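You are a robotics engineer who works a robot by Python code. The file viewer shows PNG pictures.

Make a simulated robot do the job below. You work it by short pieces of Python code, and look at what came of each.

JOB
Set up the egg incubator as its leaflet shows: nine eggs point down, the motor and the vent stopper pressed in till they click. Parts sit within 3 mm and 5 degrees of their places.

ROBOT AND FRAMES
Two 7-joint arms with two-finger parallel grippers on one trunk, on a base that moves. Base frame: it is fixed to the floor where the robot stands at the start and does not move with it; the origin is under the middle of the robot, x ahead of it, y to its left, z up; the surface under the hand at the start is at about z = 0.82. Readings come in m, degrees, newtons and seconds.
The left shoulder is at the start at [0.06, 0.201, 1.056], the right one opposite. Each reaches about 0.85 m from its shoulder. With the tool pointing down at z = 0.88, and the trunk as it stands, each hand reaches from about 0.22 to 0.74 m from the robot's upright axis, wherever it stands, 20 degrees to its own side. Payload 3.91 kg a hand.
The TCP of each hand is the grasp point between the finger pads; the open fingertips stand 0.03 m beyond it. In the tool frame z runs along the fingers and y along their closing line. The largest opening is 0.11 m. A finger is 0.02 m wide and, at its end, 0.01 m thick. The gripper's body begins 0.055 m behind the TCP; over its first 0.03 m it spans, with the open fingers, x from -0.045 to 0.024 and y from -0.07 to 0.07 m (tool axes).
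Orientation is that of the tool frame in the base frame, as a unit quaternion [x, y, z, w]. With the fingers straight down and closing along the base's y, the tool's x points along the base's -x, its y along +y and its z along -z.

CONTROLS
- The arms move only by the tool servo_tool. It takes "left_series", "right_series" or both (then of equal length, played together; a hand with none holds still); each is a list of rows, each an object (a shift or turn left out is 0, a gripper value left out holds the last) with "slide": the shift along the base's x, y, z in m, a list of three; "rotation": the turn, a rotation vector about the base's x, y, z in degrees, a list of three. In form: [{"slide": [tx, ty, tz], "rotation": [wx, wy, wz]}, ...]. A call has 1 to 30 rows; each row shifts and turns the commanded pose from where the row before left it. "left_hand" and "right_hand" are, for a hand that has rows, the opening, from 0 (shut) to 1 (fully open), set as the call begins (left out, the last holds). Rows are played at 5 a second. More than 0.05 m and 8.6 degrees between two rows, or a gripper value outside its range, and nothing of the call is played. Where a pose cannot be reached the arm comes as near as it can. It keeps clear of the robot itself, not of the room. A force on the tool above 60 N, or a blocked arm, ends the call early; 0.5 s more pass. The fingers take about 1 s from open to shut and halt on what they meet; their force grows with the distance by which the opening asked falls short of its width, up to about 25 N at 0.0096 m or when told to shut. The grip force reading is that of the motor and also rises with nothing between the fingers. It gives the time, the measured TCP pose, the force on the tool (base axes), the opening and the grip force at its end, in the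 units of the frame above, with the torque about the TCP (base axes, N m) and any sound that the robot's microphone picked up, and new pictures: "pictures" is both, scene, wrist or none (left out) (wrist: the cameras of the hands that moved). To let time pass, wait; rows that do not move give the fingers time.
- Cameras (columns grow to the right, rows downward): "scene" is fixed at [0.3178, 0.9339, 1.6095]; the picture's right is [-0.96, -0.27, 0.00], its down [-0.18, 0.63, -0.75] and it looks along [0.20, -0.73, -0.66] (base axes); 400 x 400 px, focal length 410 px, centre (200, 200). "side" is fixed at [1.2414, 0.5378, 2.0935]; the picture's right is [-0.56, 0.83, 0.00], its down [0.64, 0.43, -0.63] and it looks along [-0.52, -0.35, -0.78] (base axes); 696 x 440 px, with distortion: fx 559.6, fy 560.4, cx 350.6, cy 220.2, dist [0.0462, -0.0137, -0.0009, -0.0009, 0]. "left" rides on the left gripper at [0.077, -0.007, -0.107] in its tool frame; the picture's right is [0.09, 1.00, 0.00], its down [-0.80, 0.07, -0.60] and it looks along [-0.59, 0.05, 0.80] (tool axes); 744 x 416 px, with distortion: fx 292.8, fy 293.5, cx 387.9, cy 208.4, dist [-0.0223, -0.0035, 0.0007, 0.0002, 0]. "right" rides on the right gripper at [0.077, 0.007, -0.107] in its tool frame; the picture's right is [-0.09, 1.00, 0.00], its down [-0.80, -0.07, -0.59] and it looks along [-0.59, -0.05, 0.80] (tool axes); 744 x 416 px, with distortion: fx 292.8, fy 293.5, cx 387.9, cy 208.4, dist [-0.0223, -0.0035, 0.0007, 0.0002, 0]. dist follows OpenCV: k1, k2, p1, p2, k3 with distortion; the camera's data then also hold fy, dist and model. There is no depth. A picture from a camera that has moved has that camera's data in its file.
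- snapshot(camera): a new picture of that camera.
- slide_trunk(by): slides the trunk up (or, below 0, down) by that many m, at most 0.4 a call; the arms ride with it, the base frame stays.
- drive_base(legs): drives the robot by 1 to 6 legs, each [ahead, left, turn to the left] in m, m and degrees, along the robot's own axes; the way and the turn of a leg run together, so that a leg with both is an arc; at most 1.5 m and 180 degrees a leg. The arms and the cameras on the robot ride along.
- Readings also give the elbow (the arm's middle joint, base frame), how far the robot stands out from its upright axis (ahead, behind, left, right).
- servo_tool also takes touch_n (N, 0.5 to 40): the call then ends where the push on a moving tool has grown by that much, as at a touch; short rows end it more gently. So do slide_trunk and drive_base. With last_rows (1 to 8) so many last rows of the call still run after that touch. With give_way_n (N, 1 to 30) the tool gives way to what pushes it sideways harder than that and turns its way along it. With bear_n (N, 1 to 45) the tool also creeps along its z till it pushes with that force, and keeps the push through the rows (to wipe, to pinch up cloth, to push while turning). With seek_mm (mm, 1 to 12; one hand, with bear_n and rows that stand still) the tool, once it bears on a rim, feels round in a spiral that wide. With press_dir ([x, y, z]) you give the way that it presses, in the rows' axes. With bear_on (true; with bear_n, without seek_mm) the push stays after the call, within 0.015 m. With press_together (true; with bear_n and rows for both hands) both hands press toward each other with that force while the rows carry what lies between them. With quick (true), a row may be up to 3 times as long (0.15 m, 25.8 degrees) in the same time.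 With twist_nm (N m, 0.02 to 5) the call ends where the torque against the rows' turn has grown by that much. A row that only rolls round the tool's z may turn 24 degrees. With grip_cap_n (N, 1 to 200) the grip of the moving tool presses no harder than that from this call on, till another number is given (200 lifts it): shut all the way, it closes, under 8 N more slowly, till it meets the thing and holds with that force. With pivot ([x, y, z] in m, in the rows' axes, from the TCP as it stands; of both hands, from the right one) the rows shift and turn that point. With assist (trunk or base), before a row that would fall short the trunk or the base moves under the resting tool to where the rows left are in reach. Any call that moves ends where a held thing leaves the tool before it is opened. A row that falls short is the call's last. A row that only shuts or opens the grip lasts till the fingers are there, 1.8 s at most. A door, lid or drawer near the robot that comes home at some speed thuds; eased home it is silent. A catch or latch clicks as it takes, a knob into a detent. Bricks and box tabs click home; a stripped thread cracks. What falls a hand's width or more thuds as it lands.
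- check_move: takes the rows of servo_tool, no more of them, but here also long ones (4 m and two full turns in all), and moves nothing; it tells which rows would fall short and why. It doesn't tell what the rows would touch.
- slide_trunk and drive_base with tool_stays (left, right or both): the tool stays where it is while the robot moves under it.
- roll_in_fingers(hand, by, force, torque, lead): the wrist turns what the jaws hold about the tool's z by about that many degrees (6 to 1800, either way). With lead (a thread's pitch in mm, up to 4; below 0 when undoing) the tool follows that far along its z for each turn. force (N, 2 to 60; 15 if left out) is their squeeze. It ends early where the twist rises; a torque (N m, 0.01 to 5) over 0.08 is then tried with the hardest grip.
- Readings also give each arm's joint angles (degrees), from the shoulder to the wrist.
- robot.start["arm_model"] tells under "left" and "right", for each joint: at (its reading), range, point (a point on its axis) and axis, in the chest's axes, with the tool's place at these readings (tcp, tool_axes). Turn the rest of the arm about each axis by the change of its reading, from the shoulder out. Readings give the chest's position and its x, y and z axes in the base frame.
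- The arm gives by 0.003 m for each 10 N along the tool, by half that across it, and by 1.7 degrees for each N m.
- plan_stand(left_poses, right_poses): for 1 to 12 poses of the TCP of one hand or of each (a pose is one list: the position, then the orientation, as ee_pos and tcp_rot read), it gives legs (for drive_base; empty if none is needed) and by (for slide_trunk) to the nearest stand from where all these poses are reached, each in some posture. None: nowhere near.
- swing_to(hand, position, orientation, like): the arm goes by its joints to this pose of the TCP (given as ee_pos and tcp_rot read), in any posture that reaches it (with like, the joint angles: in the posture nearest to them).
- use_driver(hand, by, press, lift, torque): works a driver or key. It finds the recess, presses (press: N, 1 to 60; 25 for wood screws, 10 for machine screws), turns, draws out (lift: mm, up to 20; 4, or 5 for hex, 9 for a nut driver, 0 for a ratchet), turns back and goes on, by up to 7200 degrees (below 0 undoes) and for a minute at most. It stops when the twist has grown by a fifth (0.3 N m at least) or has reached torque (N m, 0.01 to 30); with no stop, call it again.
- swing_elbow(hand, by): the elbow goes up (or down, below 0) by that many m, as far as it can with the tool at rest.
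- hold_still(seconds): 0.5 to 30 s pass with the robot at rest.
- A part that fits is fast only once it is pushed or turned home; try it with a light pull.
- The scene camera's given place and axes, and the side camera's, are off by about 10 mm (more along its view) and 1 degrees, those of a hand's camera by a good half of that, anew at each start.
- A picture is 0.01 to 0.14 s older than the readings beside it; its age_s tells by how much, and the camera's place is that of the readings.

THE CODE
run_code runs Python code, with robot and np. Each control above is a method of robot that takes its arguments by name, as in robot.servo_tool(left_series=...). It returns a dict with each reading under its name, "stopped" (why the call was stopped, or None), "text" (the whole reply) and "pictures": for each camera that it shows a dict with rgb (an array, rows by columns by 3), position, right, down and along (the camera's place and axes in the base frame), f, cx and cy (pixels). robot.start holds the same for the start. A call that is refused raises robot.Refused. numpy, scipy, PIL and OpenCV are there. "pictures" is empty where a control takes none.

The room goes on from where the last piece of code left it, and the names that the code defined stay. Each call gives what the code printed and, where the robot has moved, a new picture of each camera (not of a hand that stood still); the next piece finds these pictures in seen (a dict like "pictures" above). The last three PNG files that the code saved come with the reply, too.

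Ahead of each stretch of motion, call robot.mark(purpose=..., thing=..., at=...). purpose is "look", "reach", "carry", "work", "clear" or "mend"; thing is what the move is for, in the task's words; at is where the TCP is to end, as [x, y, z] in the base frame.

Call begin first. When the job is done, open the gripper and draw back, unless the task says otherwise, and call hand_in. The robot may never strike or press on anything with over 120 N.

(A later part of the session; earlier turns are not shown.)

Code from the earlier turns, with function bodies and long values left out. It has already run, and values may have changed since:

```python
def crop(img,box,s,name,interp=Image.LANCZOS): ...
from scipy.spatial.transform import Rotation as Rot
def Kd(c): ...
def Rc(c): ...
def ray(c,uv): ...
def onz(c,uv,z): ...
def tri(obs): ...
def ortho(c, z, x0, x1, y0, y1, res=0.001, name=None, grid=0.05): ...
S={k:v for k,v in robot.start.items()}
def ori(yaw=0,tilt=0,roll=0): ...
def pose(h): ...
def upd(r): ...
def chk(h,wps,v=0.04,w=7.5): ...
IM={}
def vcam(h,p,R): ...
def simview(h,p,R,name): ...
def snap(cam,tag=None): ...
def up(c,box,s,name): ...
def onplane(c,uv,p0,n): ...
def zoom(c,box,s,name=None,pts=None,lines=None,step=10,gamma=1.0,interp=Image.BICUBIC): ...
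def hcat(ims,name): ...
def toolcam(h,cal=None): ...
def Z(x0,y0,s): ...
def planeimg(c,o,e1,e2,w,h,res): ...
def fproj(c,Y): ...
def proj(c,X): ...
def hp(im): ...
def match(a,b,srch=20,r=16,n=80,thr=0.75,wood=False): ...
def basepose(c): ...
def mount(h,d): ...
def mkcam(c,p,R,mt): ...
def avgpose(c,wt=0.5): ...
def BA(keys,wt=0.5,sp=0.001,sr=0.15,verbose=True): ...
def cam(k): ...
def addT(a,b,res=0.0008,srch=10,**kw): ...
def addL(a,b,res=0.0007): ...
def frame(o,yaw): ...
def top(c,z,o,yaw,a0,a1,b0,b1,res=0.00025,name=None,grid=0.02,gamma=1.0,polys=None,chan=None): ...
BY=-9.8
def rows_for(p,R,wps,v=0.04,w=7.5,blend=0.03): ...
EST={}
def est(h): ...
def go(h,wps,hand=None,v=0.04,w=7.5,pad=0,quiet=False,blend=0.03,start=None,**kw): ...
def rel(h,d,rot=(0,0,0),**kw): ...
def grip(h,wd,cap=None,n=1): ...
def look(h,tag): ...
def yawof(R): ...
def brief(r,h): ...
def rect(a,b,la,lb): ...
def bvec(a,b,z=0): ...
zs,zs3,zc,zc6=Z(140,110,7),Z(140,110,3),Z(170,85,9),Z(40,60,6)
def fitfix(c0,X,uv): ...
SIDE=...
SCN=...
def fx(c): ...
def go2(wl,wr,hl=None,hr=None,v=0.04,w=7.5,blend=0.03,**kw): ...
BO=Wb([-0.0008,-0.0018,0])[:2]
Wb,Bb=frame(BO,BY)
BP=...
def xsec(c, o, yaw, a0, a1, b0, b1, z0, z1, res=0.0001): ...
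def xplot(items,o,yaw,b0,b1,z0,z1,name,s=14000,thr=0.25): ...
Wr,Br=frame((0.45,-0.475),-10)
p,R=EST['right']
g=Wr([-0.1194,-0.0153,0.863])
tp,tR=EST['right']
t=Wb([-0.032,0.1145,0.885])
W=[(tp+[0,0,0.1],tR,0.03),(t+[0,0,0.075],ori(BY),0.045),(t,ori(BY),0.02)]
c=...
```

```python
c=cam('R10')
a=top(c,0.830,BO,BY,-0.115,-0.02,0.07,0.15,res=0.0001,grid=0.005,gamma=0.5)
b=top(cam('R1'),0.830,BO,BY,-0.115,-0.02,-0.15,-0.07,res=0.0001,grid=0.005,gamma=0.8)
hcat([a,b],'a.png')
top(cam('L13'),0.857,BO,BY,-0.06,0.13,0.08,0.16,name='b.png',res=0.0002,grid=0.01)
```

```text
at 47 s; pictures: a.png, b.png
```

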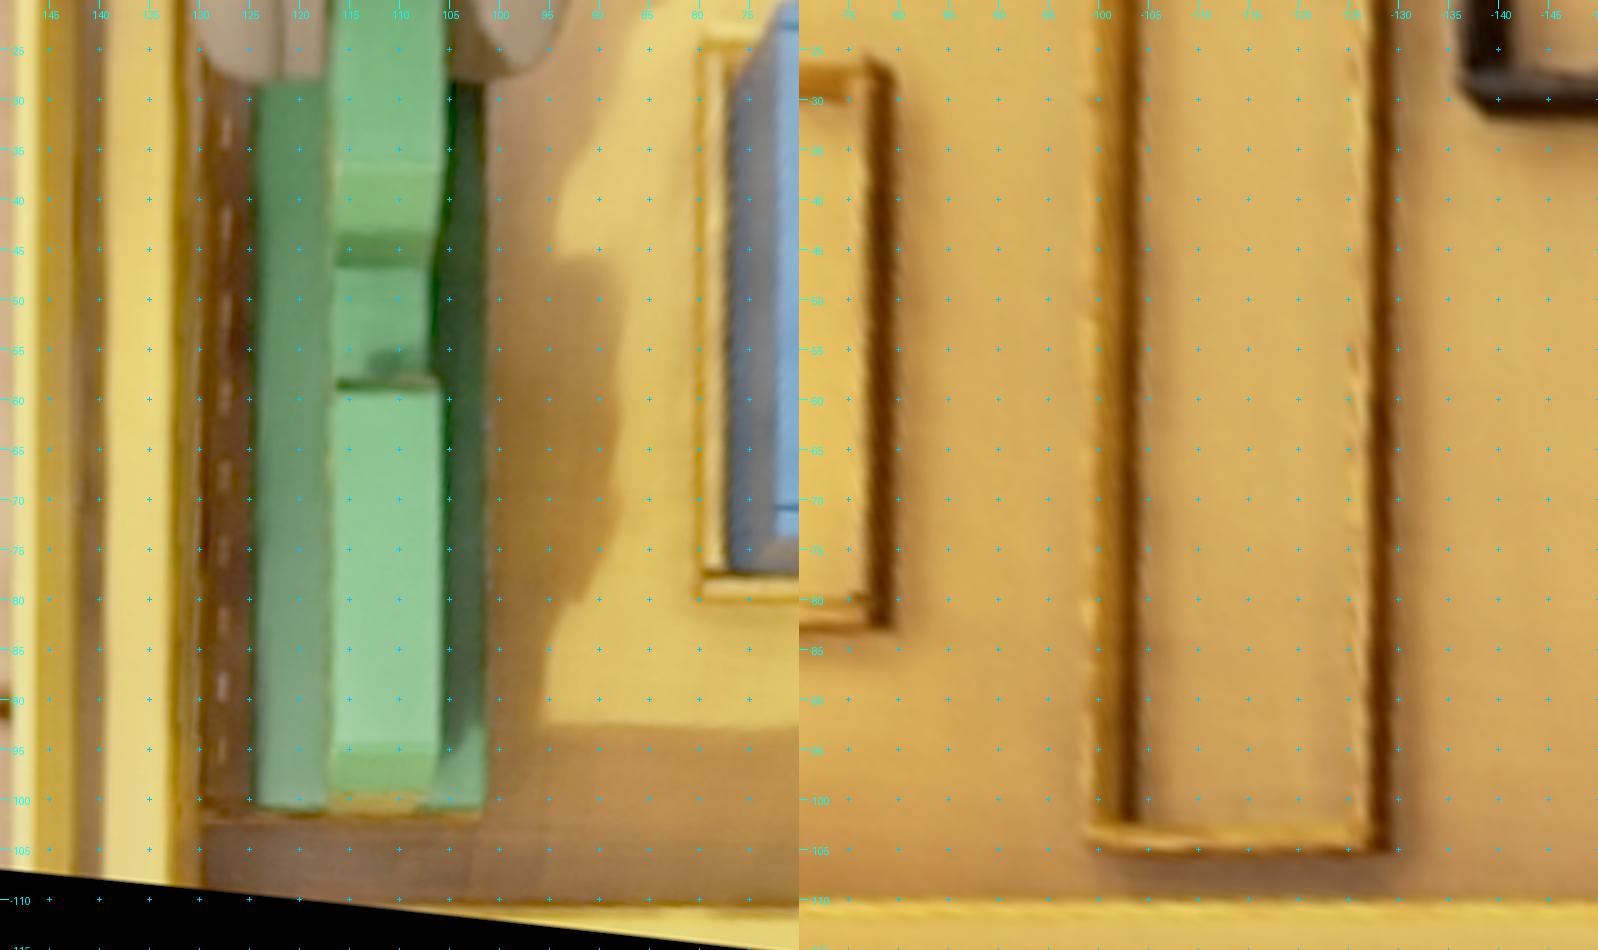

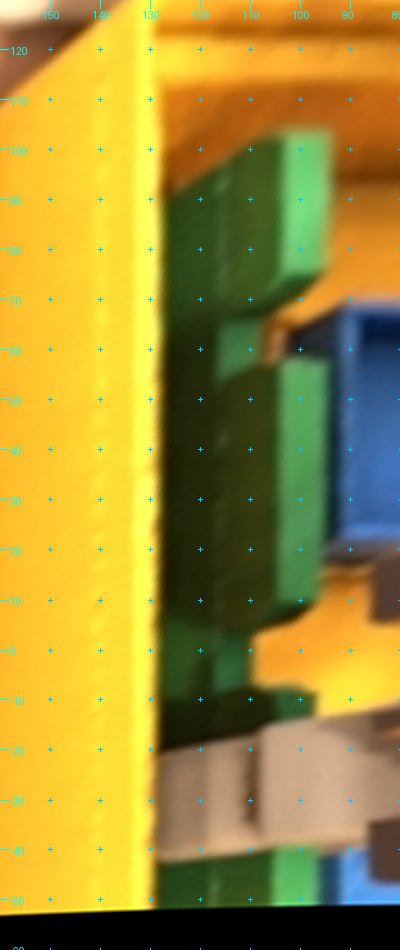

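```python
p,R=EST['right']; R2=Rot.from_euler('z',yawof(R)+0.05-yawof(tR),degrees=True)*tR
q=p+bvec(0.0028,0.0018)
r=go('right',[(np.r_[q[:2],0.8805],R2),(np.r_[q[:2],0.868],R2)],v=0.002,blend=0.001,touch_n=4)
c=look('right','R11'); print(Bb(EST['right'][0]),Bb(c['position']))
top(c,0.830,BO,BY,-0.115,-0.02,0.07,0.15,res=0.0001,grid=0.005,gamma=0.5,name='a.png')
```

```text
right t=50.0 pos [0.4998 0.1818 0.8728] yaw -10.0 z [-0.0058  0.0025 -1.    ] F [0.7, 0.5, -0.2] T [0.01, 0.02, -0.07] open 0.0074 gf 19.4 stop stopped in row 10 (right hand): the force on the tool changed by as much as was asked; the commanded pose now lies on the row's line, as far along as the tool got
    ["stopped in row 10 (right hand): the force on the tool changed by as much as was asked; the commanded pose now lies on the row's line, as far along as the tool got"]
R11 est [0.4988 0.1812 0.8727] read [0.4998 0.1818 0.8728] yaw -10.01 z [-0.006   0.0026 -1.    ]
[-0.0287  0.1154  0.8727] [-0.108   0.1223  0.9809]
at 50 s; pictures: scene, right, side, a.png
```

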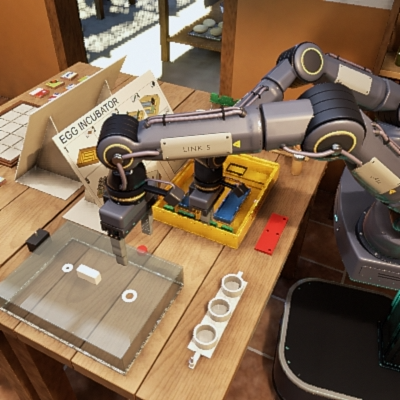

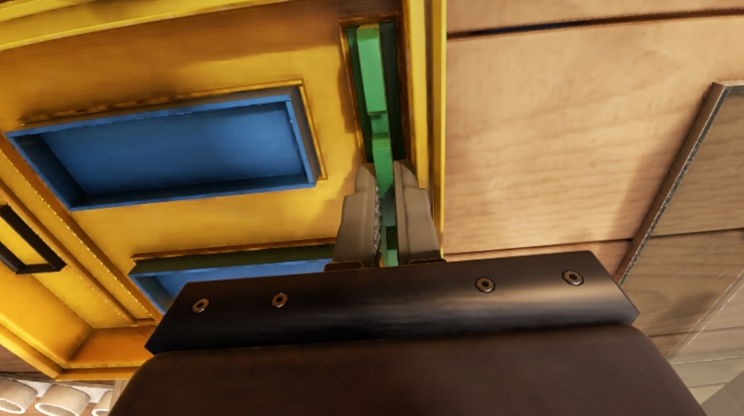

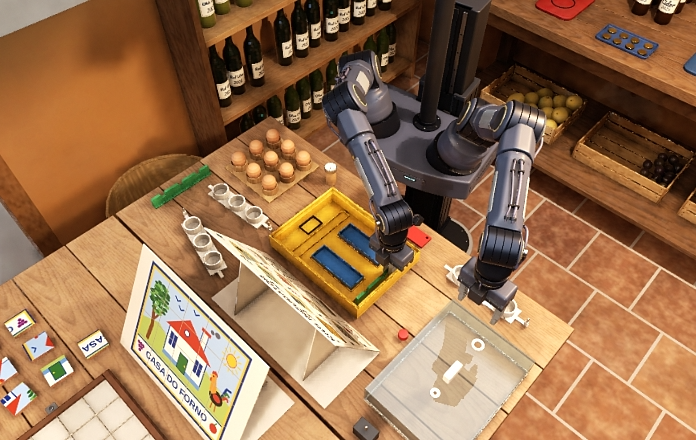

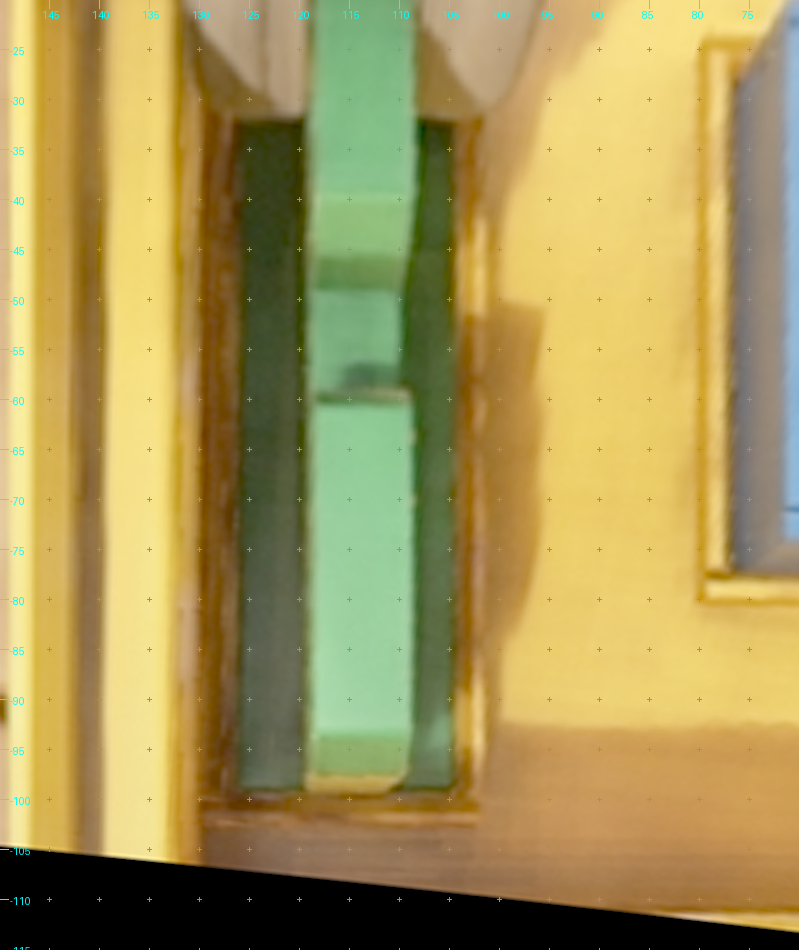

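```python
p,R=EST['right']
robot.mark(purpose='clear',thing='near rail',at=(p+[0,0,0.04]).tolist())
r=grip('right',0.0109)
r=go('right',[(p+[0,0,0.02],R,0.012),(p+[0,0,0.05],R,0.025)],start=(p,R))
c=look('right','R12')
top(c,0.830,BO,BY,-0.115,0.1,0.06,0.16,res=0.0002,grid=0.01,gamma=0.6,name='a.png')
g=Wr([0.099,-0.002,0.863]); print(g)
robot.mark(purpose='reach',thing='far rail',at=g.tolist())
p,R=EST['right']
r=go('right',[(p+[0,-0.06,0.035],ori(-10),0.04),(g+[0,0.05,0.095],ori(-10),0.048),(g+[0,0,0.065],ori(-10),0.03)],hand=0.028)
c=look('right','R13')
top(c,0.8495,(0.45,-0.475),-10,0.01,0.23,-0.06,0.06,name='b.png',res=0.0002,grid=0.01)
```

```text
right t=50.6 pos [0.4991 0.1801 0.8735] yaw -10.0 z [-0.006   0.0005 -1.    ] F [-0.5, -1.9, 1.2] T [0.01, 0.03, -0.04] open 0.01 gf 0.1 stop None
right t=51.8 pos [0.4987 0.1816 0.9212] yaw -9.9 z [-0.0058  0.0025 -1.    ] F [-0.3, 0.0, 1.4] T [0.03, 0.0, -0.05] open 0.0104 gf 0.1 stop None
R12 est [0.4982 0.1824 0.9213] read [0.4987 0.1816 0.9212] yaw -9.93 z [-0.0061  0.0016 -1.    ]
[ 0.5471 -0.4942  0.863 ]
right t=56.0 pos [ 0.5479 -0.4934  0.9277] yaw -10.0 z [ 0.002  -0.0002 -1.    ] F [0.7, 0.2, 0.8] T [0.01, 0.02, 0.03] open 0.0283 gf 0.1 stop None
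R13 est [ 0.5477 -0.4938  0.9288] read [ 0.5479 -0.4934  0.9277] yaw -9.96 z [ 0.001   0.0006 -1.    ]
at 56 s; pictures: scene, right, side, a.png, b.png
```

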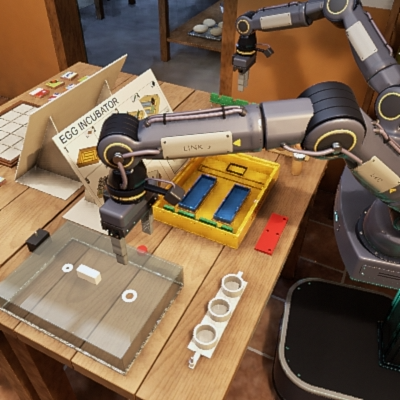

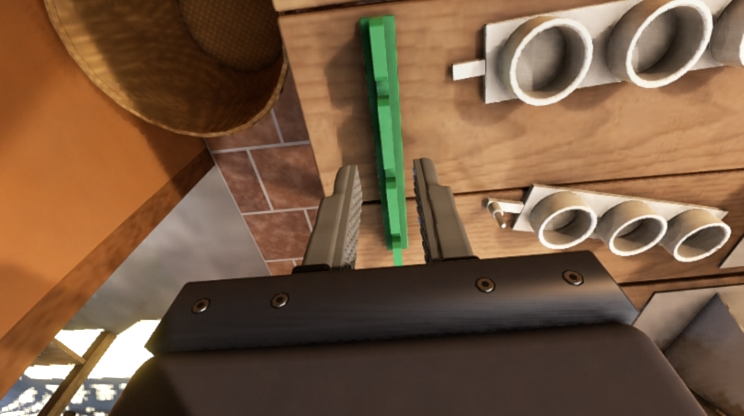

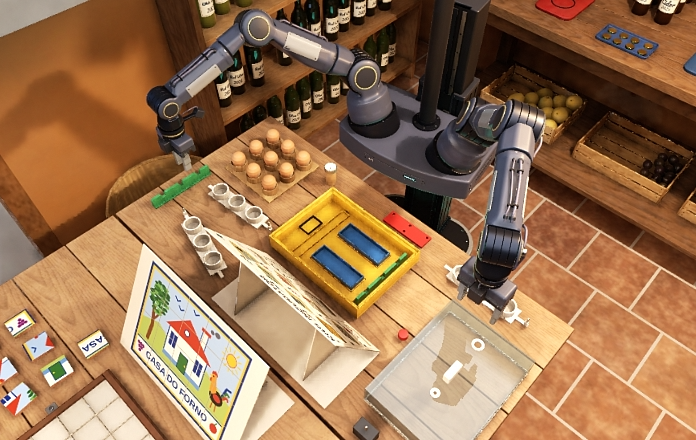

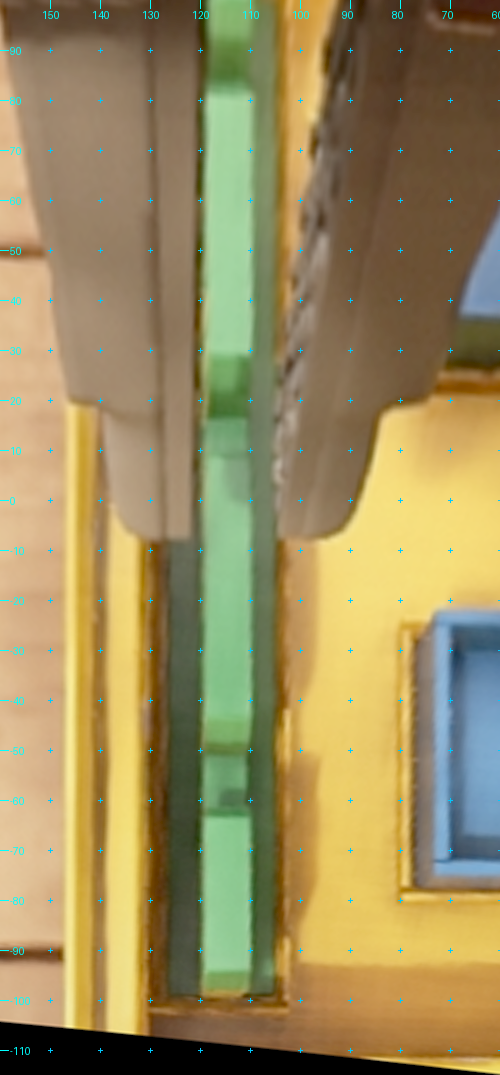

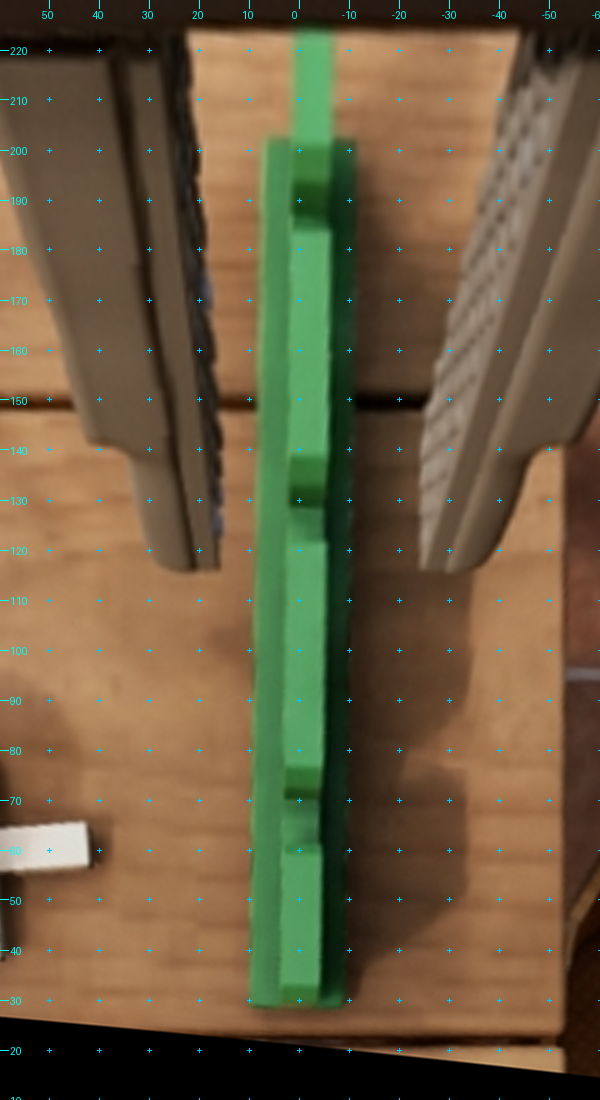

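```python
g=Wr([0.0993,-0.0012,0.863])
r=go('right',[(g+[0,0,0.03],ori(-10.8)),(g,ori(-10.8),0.015)],v=0.022,blend=0.015)
c=look('right','R14'); tp,tR=EST['right']
top(c,0.8495,tp,yawof(tR),-0.085,0.06,-0.04,0.04,name='a.png',res=0.0002,grid=0.01)
```

```text
right t=57.3 pos [ 0.5481 -0.4943  0.864 ] yaw -10.7 z [-0.002   0.0002 -1.    ] F [-0.7, 0.1, -0.1] T [0.05, 0.03, 0.0] open 0.0283 gf 0.0 stop None
R14 est [ 0.5478 -0.4941  0.8634] read [ 0.5481 -0.4943  0.864 ] yaw -10.74 z [-0.0023  0.0009 -1.    ]
at 57 s; pictures: scene, right, side, a.png
```

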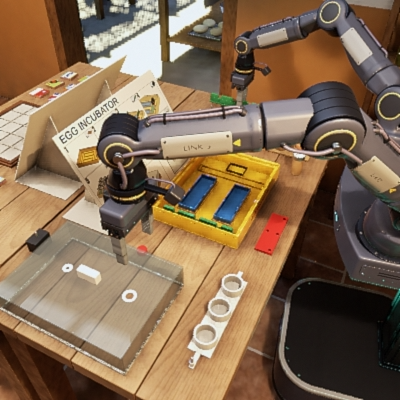

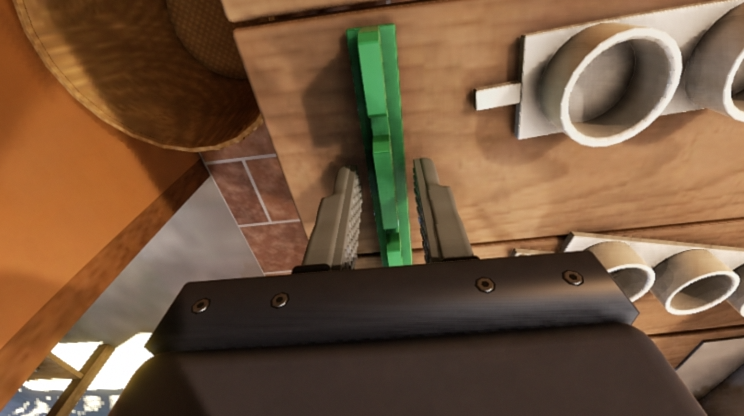

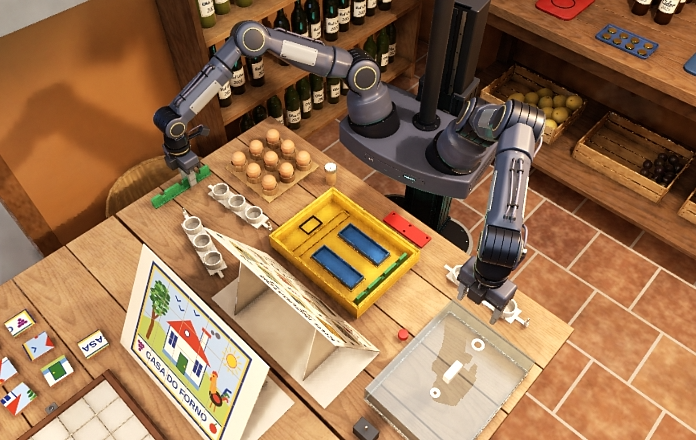

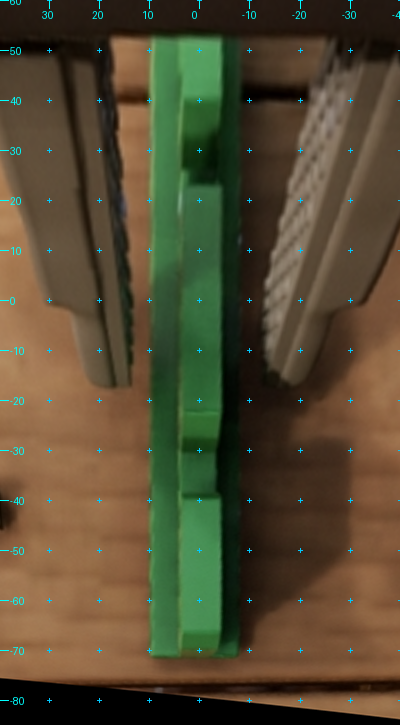

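```python
r=grip('right',0,cap=18)
c=look('right','R15'); tp,tR=EST['right']
def yawed(R,y): return Rot.from_euler('z',y-yawof(R),degrees=True)*R
t=Wb([-0.0297,-0.1132,0.884]); Rt=yawed(tR,-9.95)
W=[(tp+[0,0,0.085],tR,0.03),(t+[0,0,0.07],Rt,0.045),(t,Rt,0.02)]
if abs(S['right_opening']-0.008)<0.003:
    robot.mark(purpose='carry',thing='far rail',at=[t[0],t[1],0.872])
    r=go('right',W)
    c=look('right','R16'); print(Bb(EST['right'][0]),Bb(c['position']))
    hcat([top(c,0.830,BO,BY,-0.115,-0.01,-0.15,-0.07,res=0.0001,grid=0.005,gamma=0.6),top(c,0.830,BO,BY,-0.115,0.08,-0.19,-0.05,res=0.0002,grid=0.01,gamma=0.7)],'a.png')
```

```text
right t=58.9 pos [ 0.5477 -0.4942  0.8637] yaw -10.8 z [-0.0016  0.0042 -1.    ] F [0.1, -0.7, 0.3] T [0.01, 0.04, 0.05] open 0.0076 gf 20.9 stop None
R15 est [ 0.5473 -0.4938  0.8641] read [ 0.5477 -0.4942  0.8637] yaw -10.76 z [-0.0034  0.0041 -1.    ]
right t=63.2 pos [ 0.4598 -0.0446  0.8825] yaw -9.8 z [-0.0042 -0.0017 -1.    ] F [0.1, 0.3, -0.8] T [0.02, 0.01, 0.02] open 0.0075 gf 20.5 stop None
R16 est [ 0.4591 -0.0442  0.8832] read [ 0.4598 -0.0446  0.8825] yaw -9.78 z [-0.0044 -0.0022 -1.    ]
[-0.0294 -0.1135  0.8832] [-0.109  -0.1064  0.9911]
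at 63 s; pictures: scene, right, side, a.png
```

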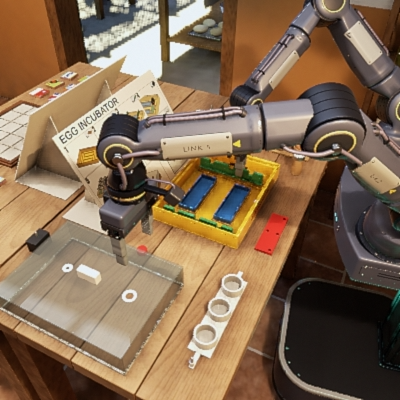

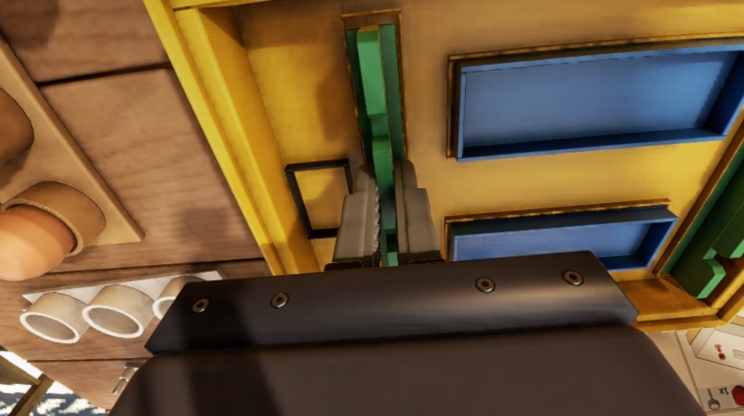

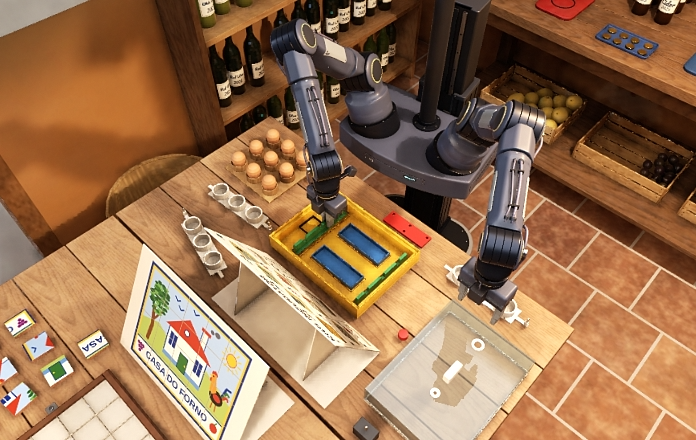

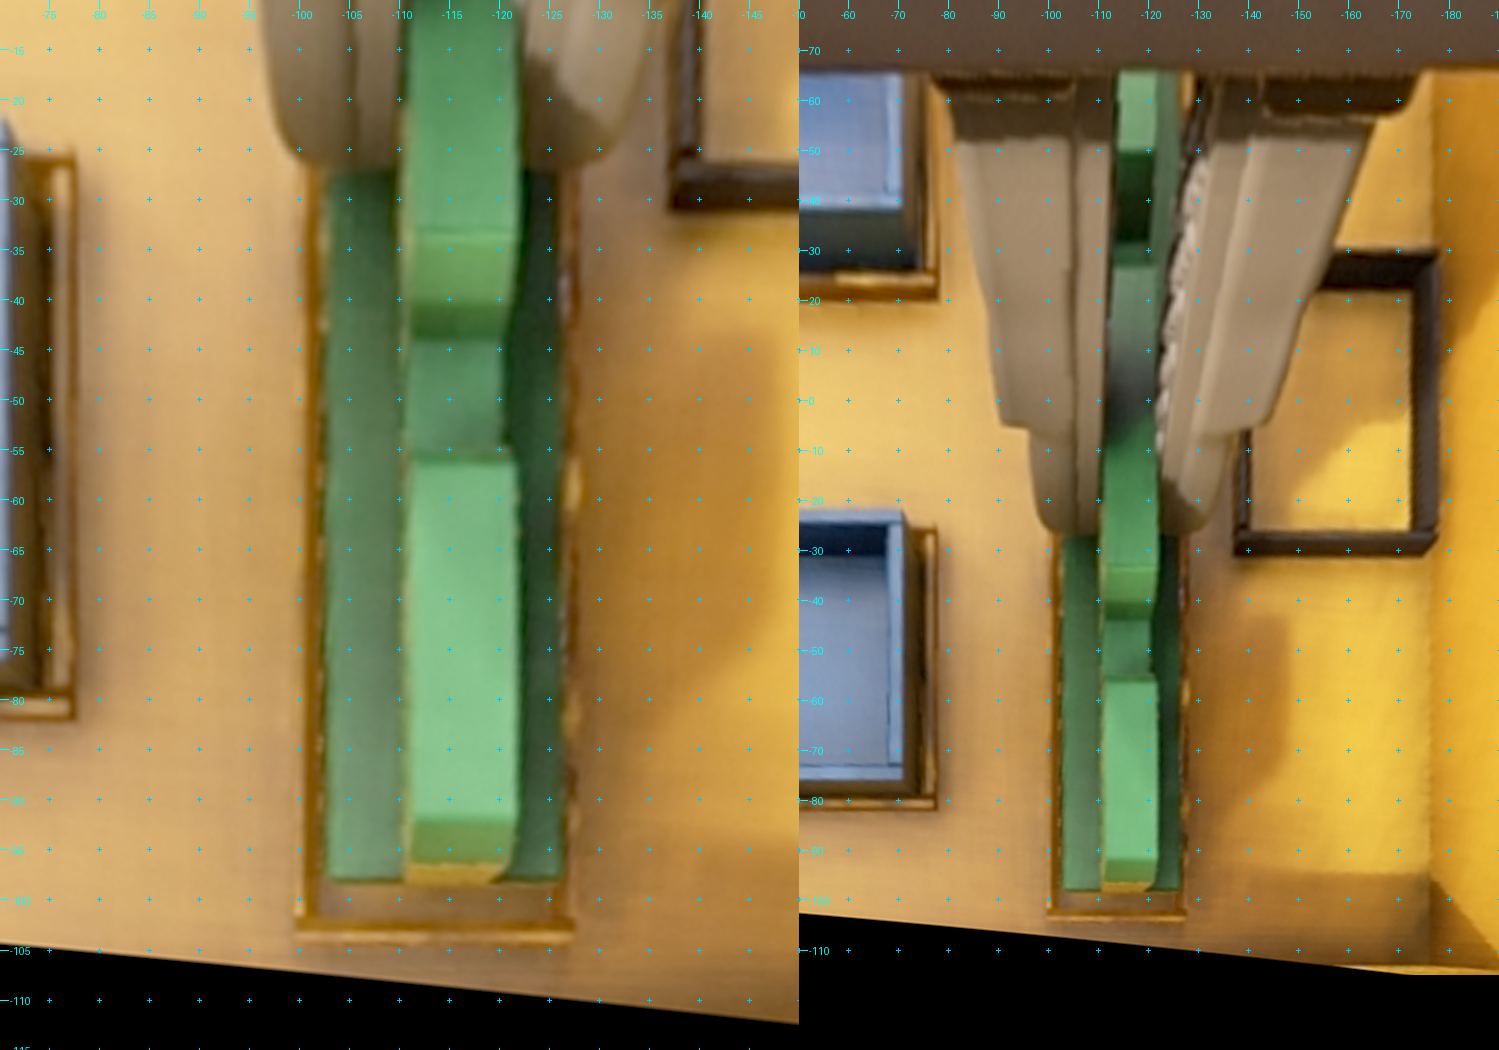

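```python
p,R=EST['right']; R2=yawed(tR,yawof(R)-0.25)
q=p+bvec(-0.0022,0.0)
r=go('right',[(np.r_[q[:2],0.879],R2),(np.r_[q[:2],0.868],R2)],v=0.002,blend=0.001,touch_n=4)
c=look('right','R17'); print(Bb(EST['right'][0]),Bb(c['position']))
top(c,0.830,BO,BY,-0.115,-0.02,-0.15,-0.07,res=0.00012,grid=0.005,gamma=0.6,name='a.png')
```

```text
right t=65.5 pos [ 0.4576 -0.0437  0.8714] yaw -10.3 z [-0.0013  0.0081 -1.    ] F [0.5, 0.2, -0.2] T [0.01, 0.02, 0.05] open 0.0075 gf 20.4 stop stopped in row 8 (right hand): the force on the tool changed by as much as was asked; the commanded pose now lies on the row's line, as far along as the tool got
    ["stopped in row 8 (right hand): the force on the tool changed by as much as was asked; the commanded pose now lies on the row's line, as far along as the tool got"]
R17 est [ 0.4568 -0.0444  0.8714] read [ 0.4576 -0.0437  0.8714] yaw -10.32 z [-0.0012  0.0079 -1.    ]
[-0.0316 -0.1141  0.8714] [-0.1114 -0.1074  0.9793]
at 65 s; pictures: scene, right, side, a.png
```

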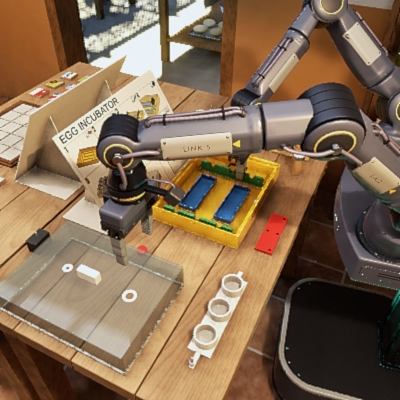

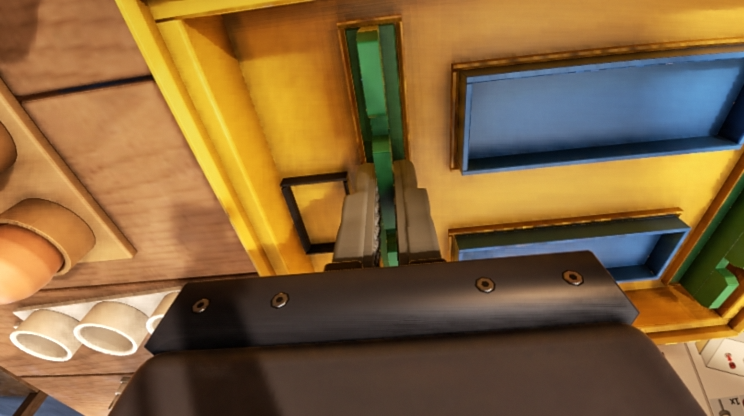

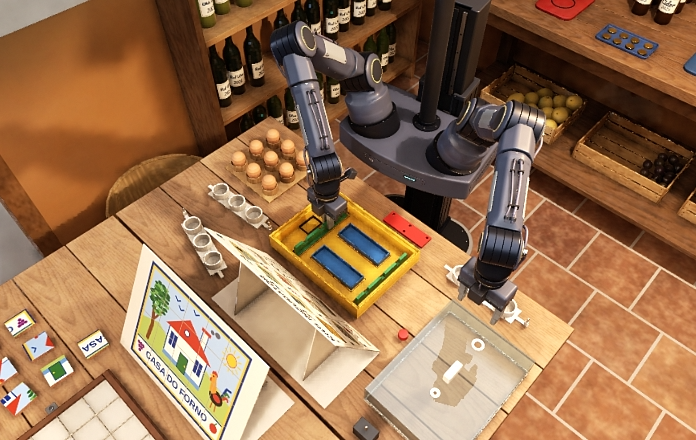

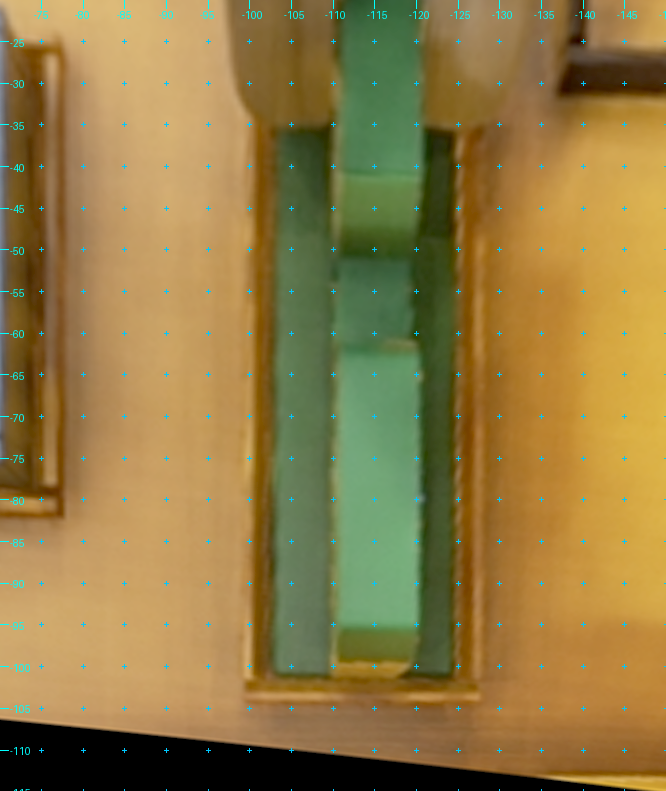

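```python
s=fx(snap('side','si2')); sc=fx(snap('scene','sc2'))
zoom(fx(IM['si0']),(320,60,560,290),5,'a.png',step=20,gamma=0.7)
zoom(fx(IM['sc0']),(240,110,400,400),4,'b.png',step=20,gamma=0.6)
print('table edge',onz(SIDE,[zs(912,42),Z(140,110,3)(1250,603),(573,327)],0.819),Bb(onz(SIDE,[zs(912,42),Z(140,110,3)(1250,603),(573,327)],0.819)))
AM=robot.start['arm_model']
def fk(h,q):
    m=AM[h]; p=np.array(m['tcp']); R=Rot.from_matrix(np.array(m['tool_axes']).T)
    pts=[np.array(x) for x in m['point']]
    for j in range(6,-1,-1):
        ax=np.array(m['axis'][j]); ax/=np.linalg.norm(ax); r=Rot.from_rotvec(ax*np.radians(q[j]-m['at'][j])); o=np.array(m['point'][j])
        p=o+r.apply(p-o); R=r*R
        for k in range(j+1,7): pts[k]=o+r.apply(pts[k]-o)
    return p,R,pts
for h in('left','right'):
    p,R,pts=fk(h,S[h+'_joint angles']); Rch=np.array(S['chest axes']).T
    print(h,S['chest position']+Rch@p,S[h+'_ee_pos'],S[h+'_joint angles'])
m=AM['left']; P_=np.array(m['point']); print(np.linalg.norm(P_[3]-P_[1]),np.linalg.norm(P_[5]-P_[3]),np.linalg.norm(np.array(m['tcp'])-P_[5]))
```

```text
table edge [[ 0.167  -0.4943  0.819 ]
 [ 0.3469  0.5948  0.819 ]
 [ 0.3685  0.6467  0.819 ]] [[-0.2407 -0.6067  0.819 ]
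 [-0.2487  0.4971  0.819 ]
 [-0.2363  0.5519  0.819 ]]
left [0.5703 0.4413 1.0398] [0.5714, 0.4403, 1.0392] [15.0, 41.1, -5.4, 48.2, -15.6, 84.4, -28.3]
right [ 0.4567 -0.0444  0.8716] [0.4576, -0.0437, 0.8714] [-9.6, 49.2, 15.7, 98.5, -41.5, 49.1, 63.0]
0.3380062721311544 0.31196026990628145 0.20500041463372703
at 65 s; pictures: a.png, b.png
```

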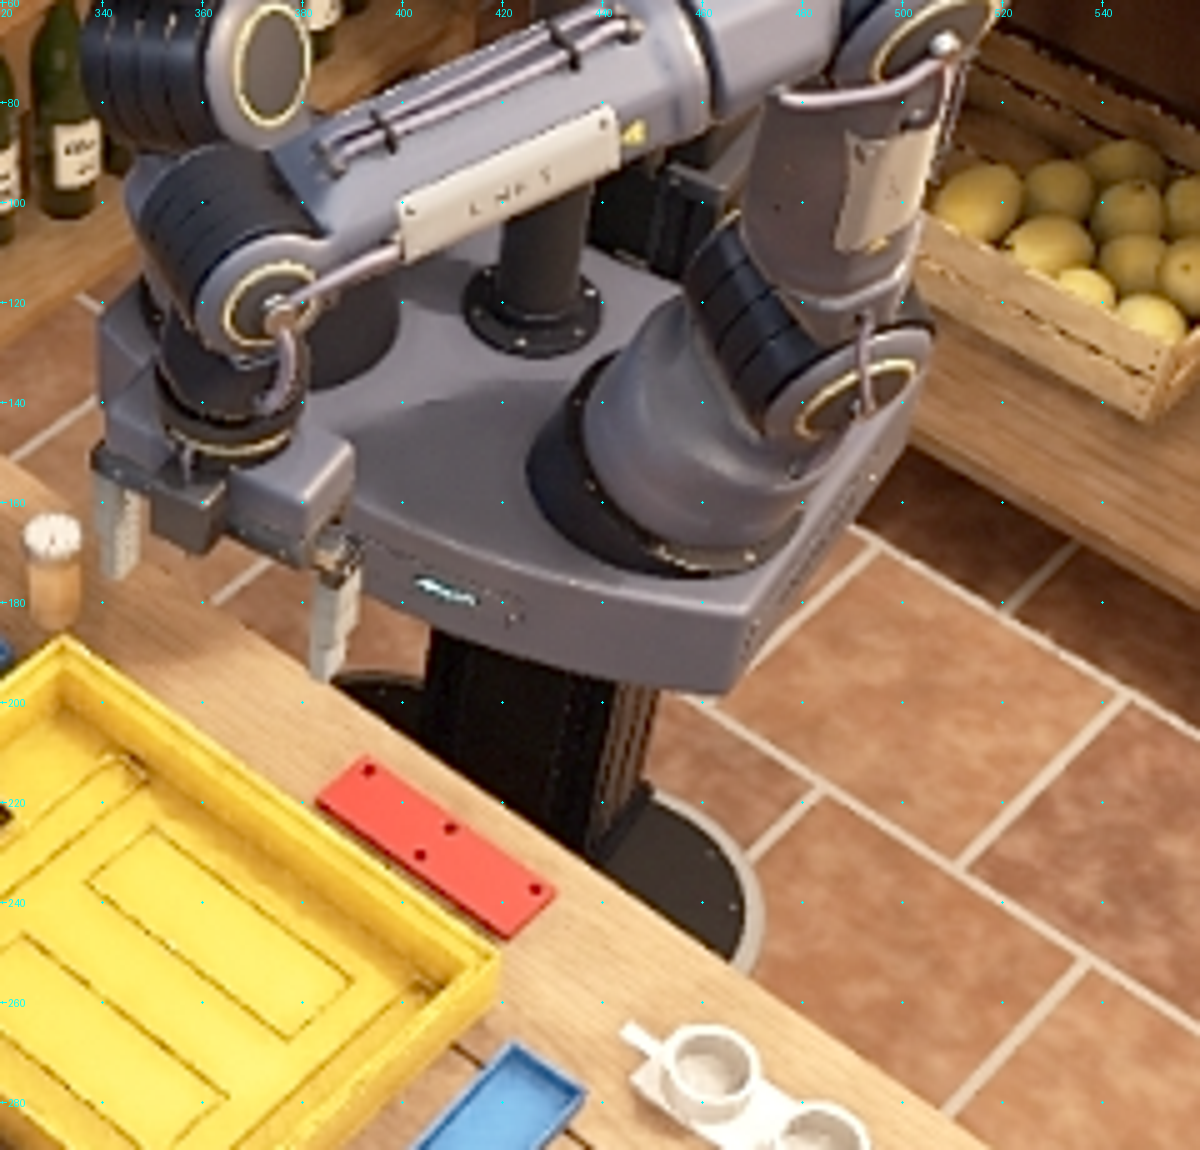

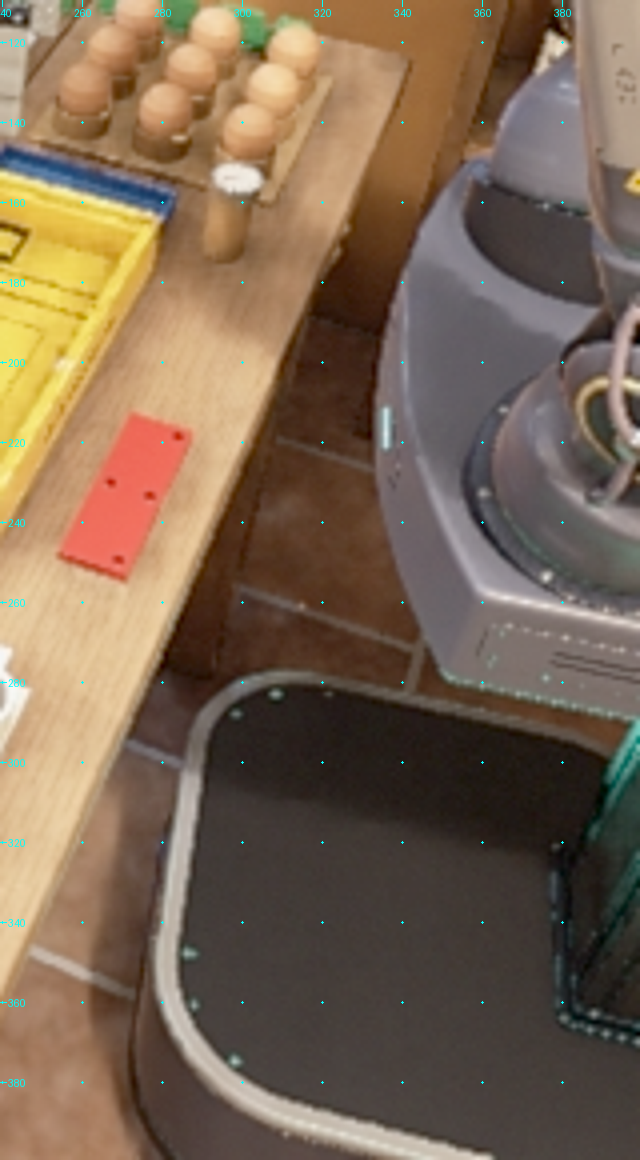

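```python
za,zb=Z(320,60,5),Z(240,110,4)
for n_,a,b in[('LED',(447,590),(386,428)),('corner top',(742,612),(487,597)),('corner bot',(722,692),(445,678))]: print(n_,tri([(SIDE,za(*a)),(SCN,zb(*b))]))
print('leg foot',onz(SCN,[(287,277)],0),'base front',onz(SCN,[(280,340)],0.25))
zs6,zc5=Z(330,280,6),Z(0,210,5)
D={'lid top NR':((733,118),(912,283)),'lid top FR':((210,657),(338,60)),'lid top NL':((1225,497),(610,742)),'vent':((888,388),(647,429)),'th hole':((631,676),(337,289)),'handle NR':((763,480),(502,312)),'handle FL':((708,622),(383,297)),
 'motor a':((190,822),(200,92)),'motor b':((138,888),(0,0)),'motor pin':((218,882),(180,112)),'stopper':((440,318),(711,190))}
for k,(a,b) in D.items():
    if b!=(0,0): X,e=tri([(SIDE,zs6(*a)),(SCN,zc5(*b))]); print(k,X,Bb(X),e)
print(Bb(onz(SIDE,[zs6(190,822),zs6(138,888),zs6(297,912)],0.85)))
print(Bb(onz(SCN,[zc5(200,92),zc5(247,118),zc5(128,162),zc5(172,185)],0.85)))
print(Bb([0.0007,0.0021,0]))
```

```text
LED (array([0.1764, 0.0575, 0.8468]), [[0.0, 0.1], [0.1, -0.1]])
corner top (array([0.1216, 0.2225, 0.8784]), [[-0.0, -0.1], [-0.1, 0.1]])
corner bot (array([0.1253, 0.2244, 0.8075]), [[0.1, 0.7], [0.7, -0.7]])
leg foot [ 0.2343 -0.4034  0.    ] base front [0.2358 0.0944 0.25  ]
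lid top NR [0.5068 0.3671 0.8855] [-0.0524  0.2999  0.8855] [[-0.1, -0.1], [-0.1, 0.1]]
lid top FR [0.8206 0.3128 0.8847] [0.266  0.2998 0.8847] [[0.2, 0.5], [0.4, -0.3]]
lid top NL [0.5477 0.5992 0.8798] [-0.0516  0.5356  0.8798] [[-0.0, -0.0], [-0.1, 0.1]]
vent [0.5853 0.4744 0.891 ] [0.0067 0.419  0.891 ] [[0.2, 0.4], [0.3, -0.3]]
th hole [0.7431 0.4464 0.8926] [0.1669 0.4183 0.8926] [[0.2, 0.5], [0.4, -0.3]]
handle NR [0.6579 0.4531 0.9146] [0.0819 0.4104 0.9146] [[0.1, 0.1], [0.1, -0.1]]
handle FL [0.7139 0.4586 0.9081] [0.1361 0.4253 0.9081] [[-0.5, -1.0], [-0.9, 0.8]]
motor a [0.8762 0.3426 0.8791] [0.3158 0.3387 0.8791] [[1.1, 2.5], [1.9, -1.6]]
motor pin [0.8839 0.3573 0.8728] [0.3209 0.3545 0.8728] [[0.2, 0.4], [0.3, -0.3]]
stopper [0.6314 0.304  0.8401] [0.0812 0.2589 0.8401] [[0.1, 0.1], [0.1, -0.1]]
[[0.3057 0.3266 0.85  ]
 [0.3363 0.329  0.85  ]
 [0.3026 0.3768 0.85  ]]
[[0.3425 0.3259 0.85  ]
 [0.3089 0.3294 0.85  ]
 [0.3403 0.3786 0.85  ]
 [0.3105 0.3805 0.85  ]]
[-0.489  -0.1459  0.    ]
at 65 s; pictures: none, as the robot has not moved
```

```python
p,R=EST['right']
robot.mark(purpose='clear',thing='far rail',at=(p+[0,0,0.085]).tolist())
r=grip('right',0.028)
r=upd(robot.slide_trunk(by=0.085)); EST.clear(); brief(r,'right'); brief(r,'left'); print(S['chest position'],S['trunk travel left (down, up)'])
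c=look('right','R18')
top(c,0.830,BO,BY,-0.115,0.125,-0.2,0.15,res=0.00025,grid=0.01,gamma=0.8,name='a.png')
def leg_to(a0,b0,psi):
    x,y,h=S['robot x, y, heading']; T=Wb([a0,b0,0]); H=BY-psi
    d=Rot.from_euler('z',-h,degrees=True).apply(T-[x,y,0])[:2]; w=np.radians(H-h)
    V=np.array([[np.sin(w),np.cos(w)-1],[1-np.cos(w),np.sin(w)]])/w if abs(w)>1e-6 else np.eye(2)
    v=np.linalg.solve(V,d); print('target',T,H); return [float(v[0]),float(v[1]),float(H-h)]
print(leg_to(-0.38,-0.037,20))
```

```text
right t=66.2 pos [ 0.4581 -0.0444  0.8717] yaw -10.3 z [-0.0013  0.0081 -1.    ] F [-0.2, 0.3, 0.4] T [0.01, -0.03, 0.02] open 0.028 gf 0.2 stop None
right t=67.8 pos [ 0.4578 -0.044   0.955 ] yaw -10.3 z [-0.0033  0.0083 -1.    ] F [-0.4, -0.3, -0.5] T [-0.01, -0.02, -0.01] open 0.028 gf 0.0 stop None
left t=67.8 pos [0.5711 0.4421 1.1249] yaw -10.1 z [-0.0038  0.0023 -1.    ] F [-0.2, 0.3, -0.5] T [-0.01, 0.0, -0.02] open 0.0755 gf 0.1 stop None
[0.0031, 0.0004, 1.1413] [-0.586, 0.004]
R18 est [ 0.4574 -0.0438  0.9556] read [ 0.4578 -0.044   0.955 ] yaw -10.35 z [-0.002  0.007 -1.   ]
target [0.1266 0.0909 0.    ] -29.8
[0.10001119830694095, 0.11949323410895953, -29.8]
at 68 s; pictures: scene, right, left, side, a.png
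```

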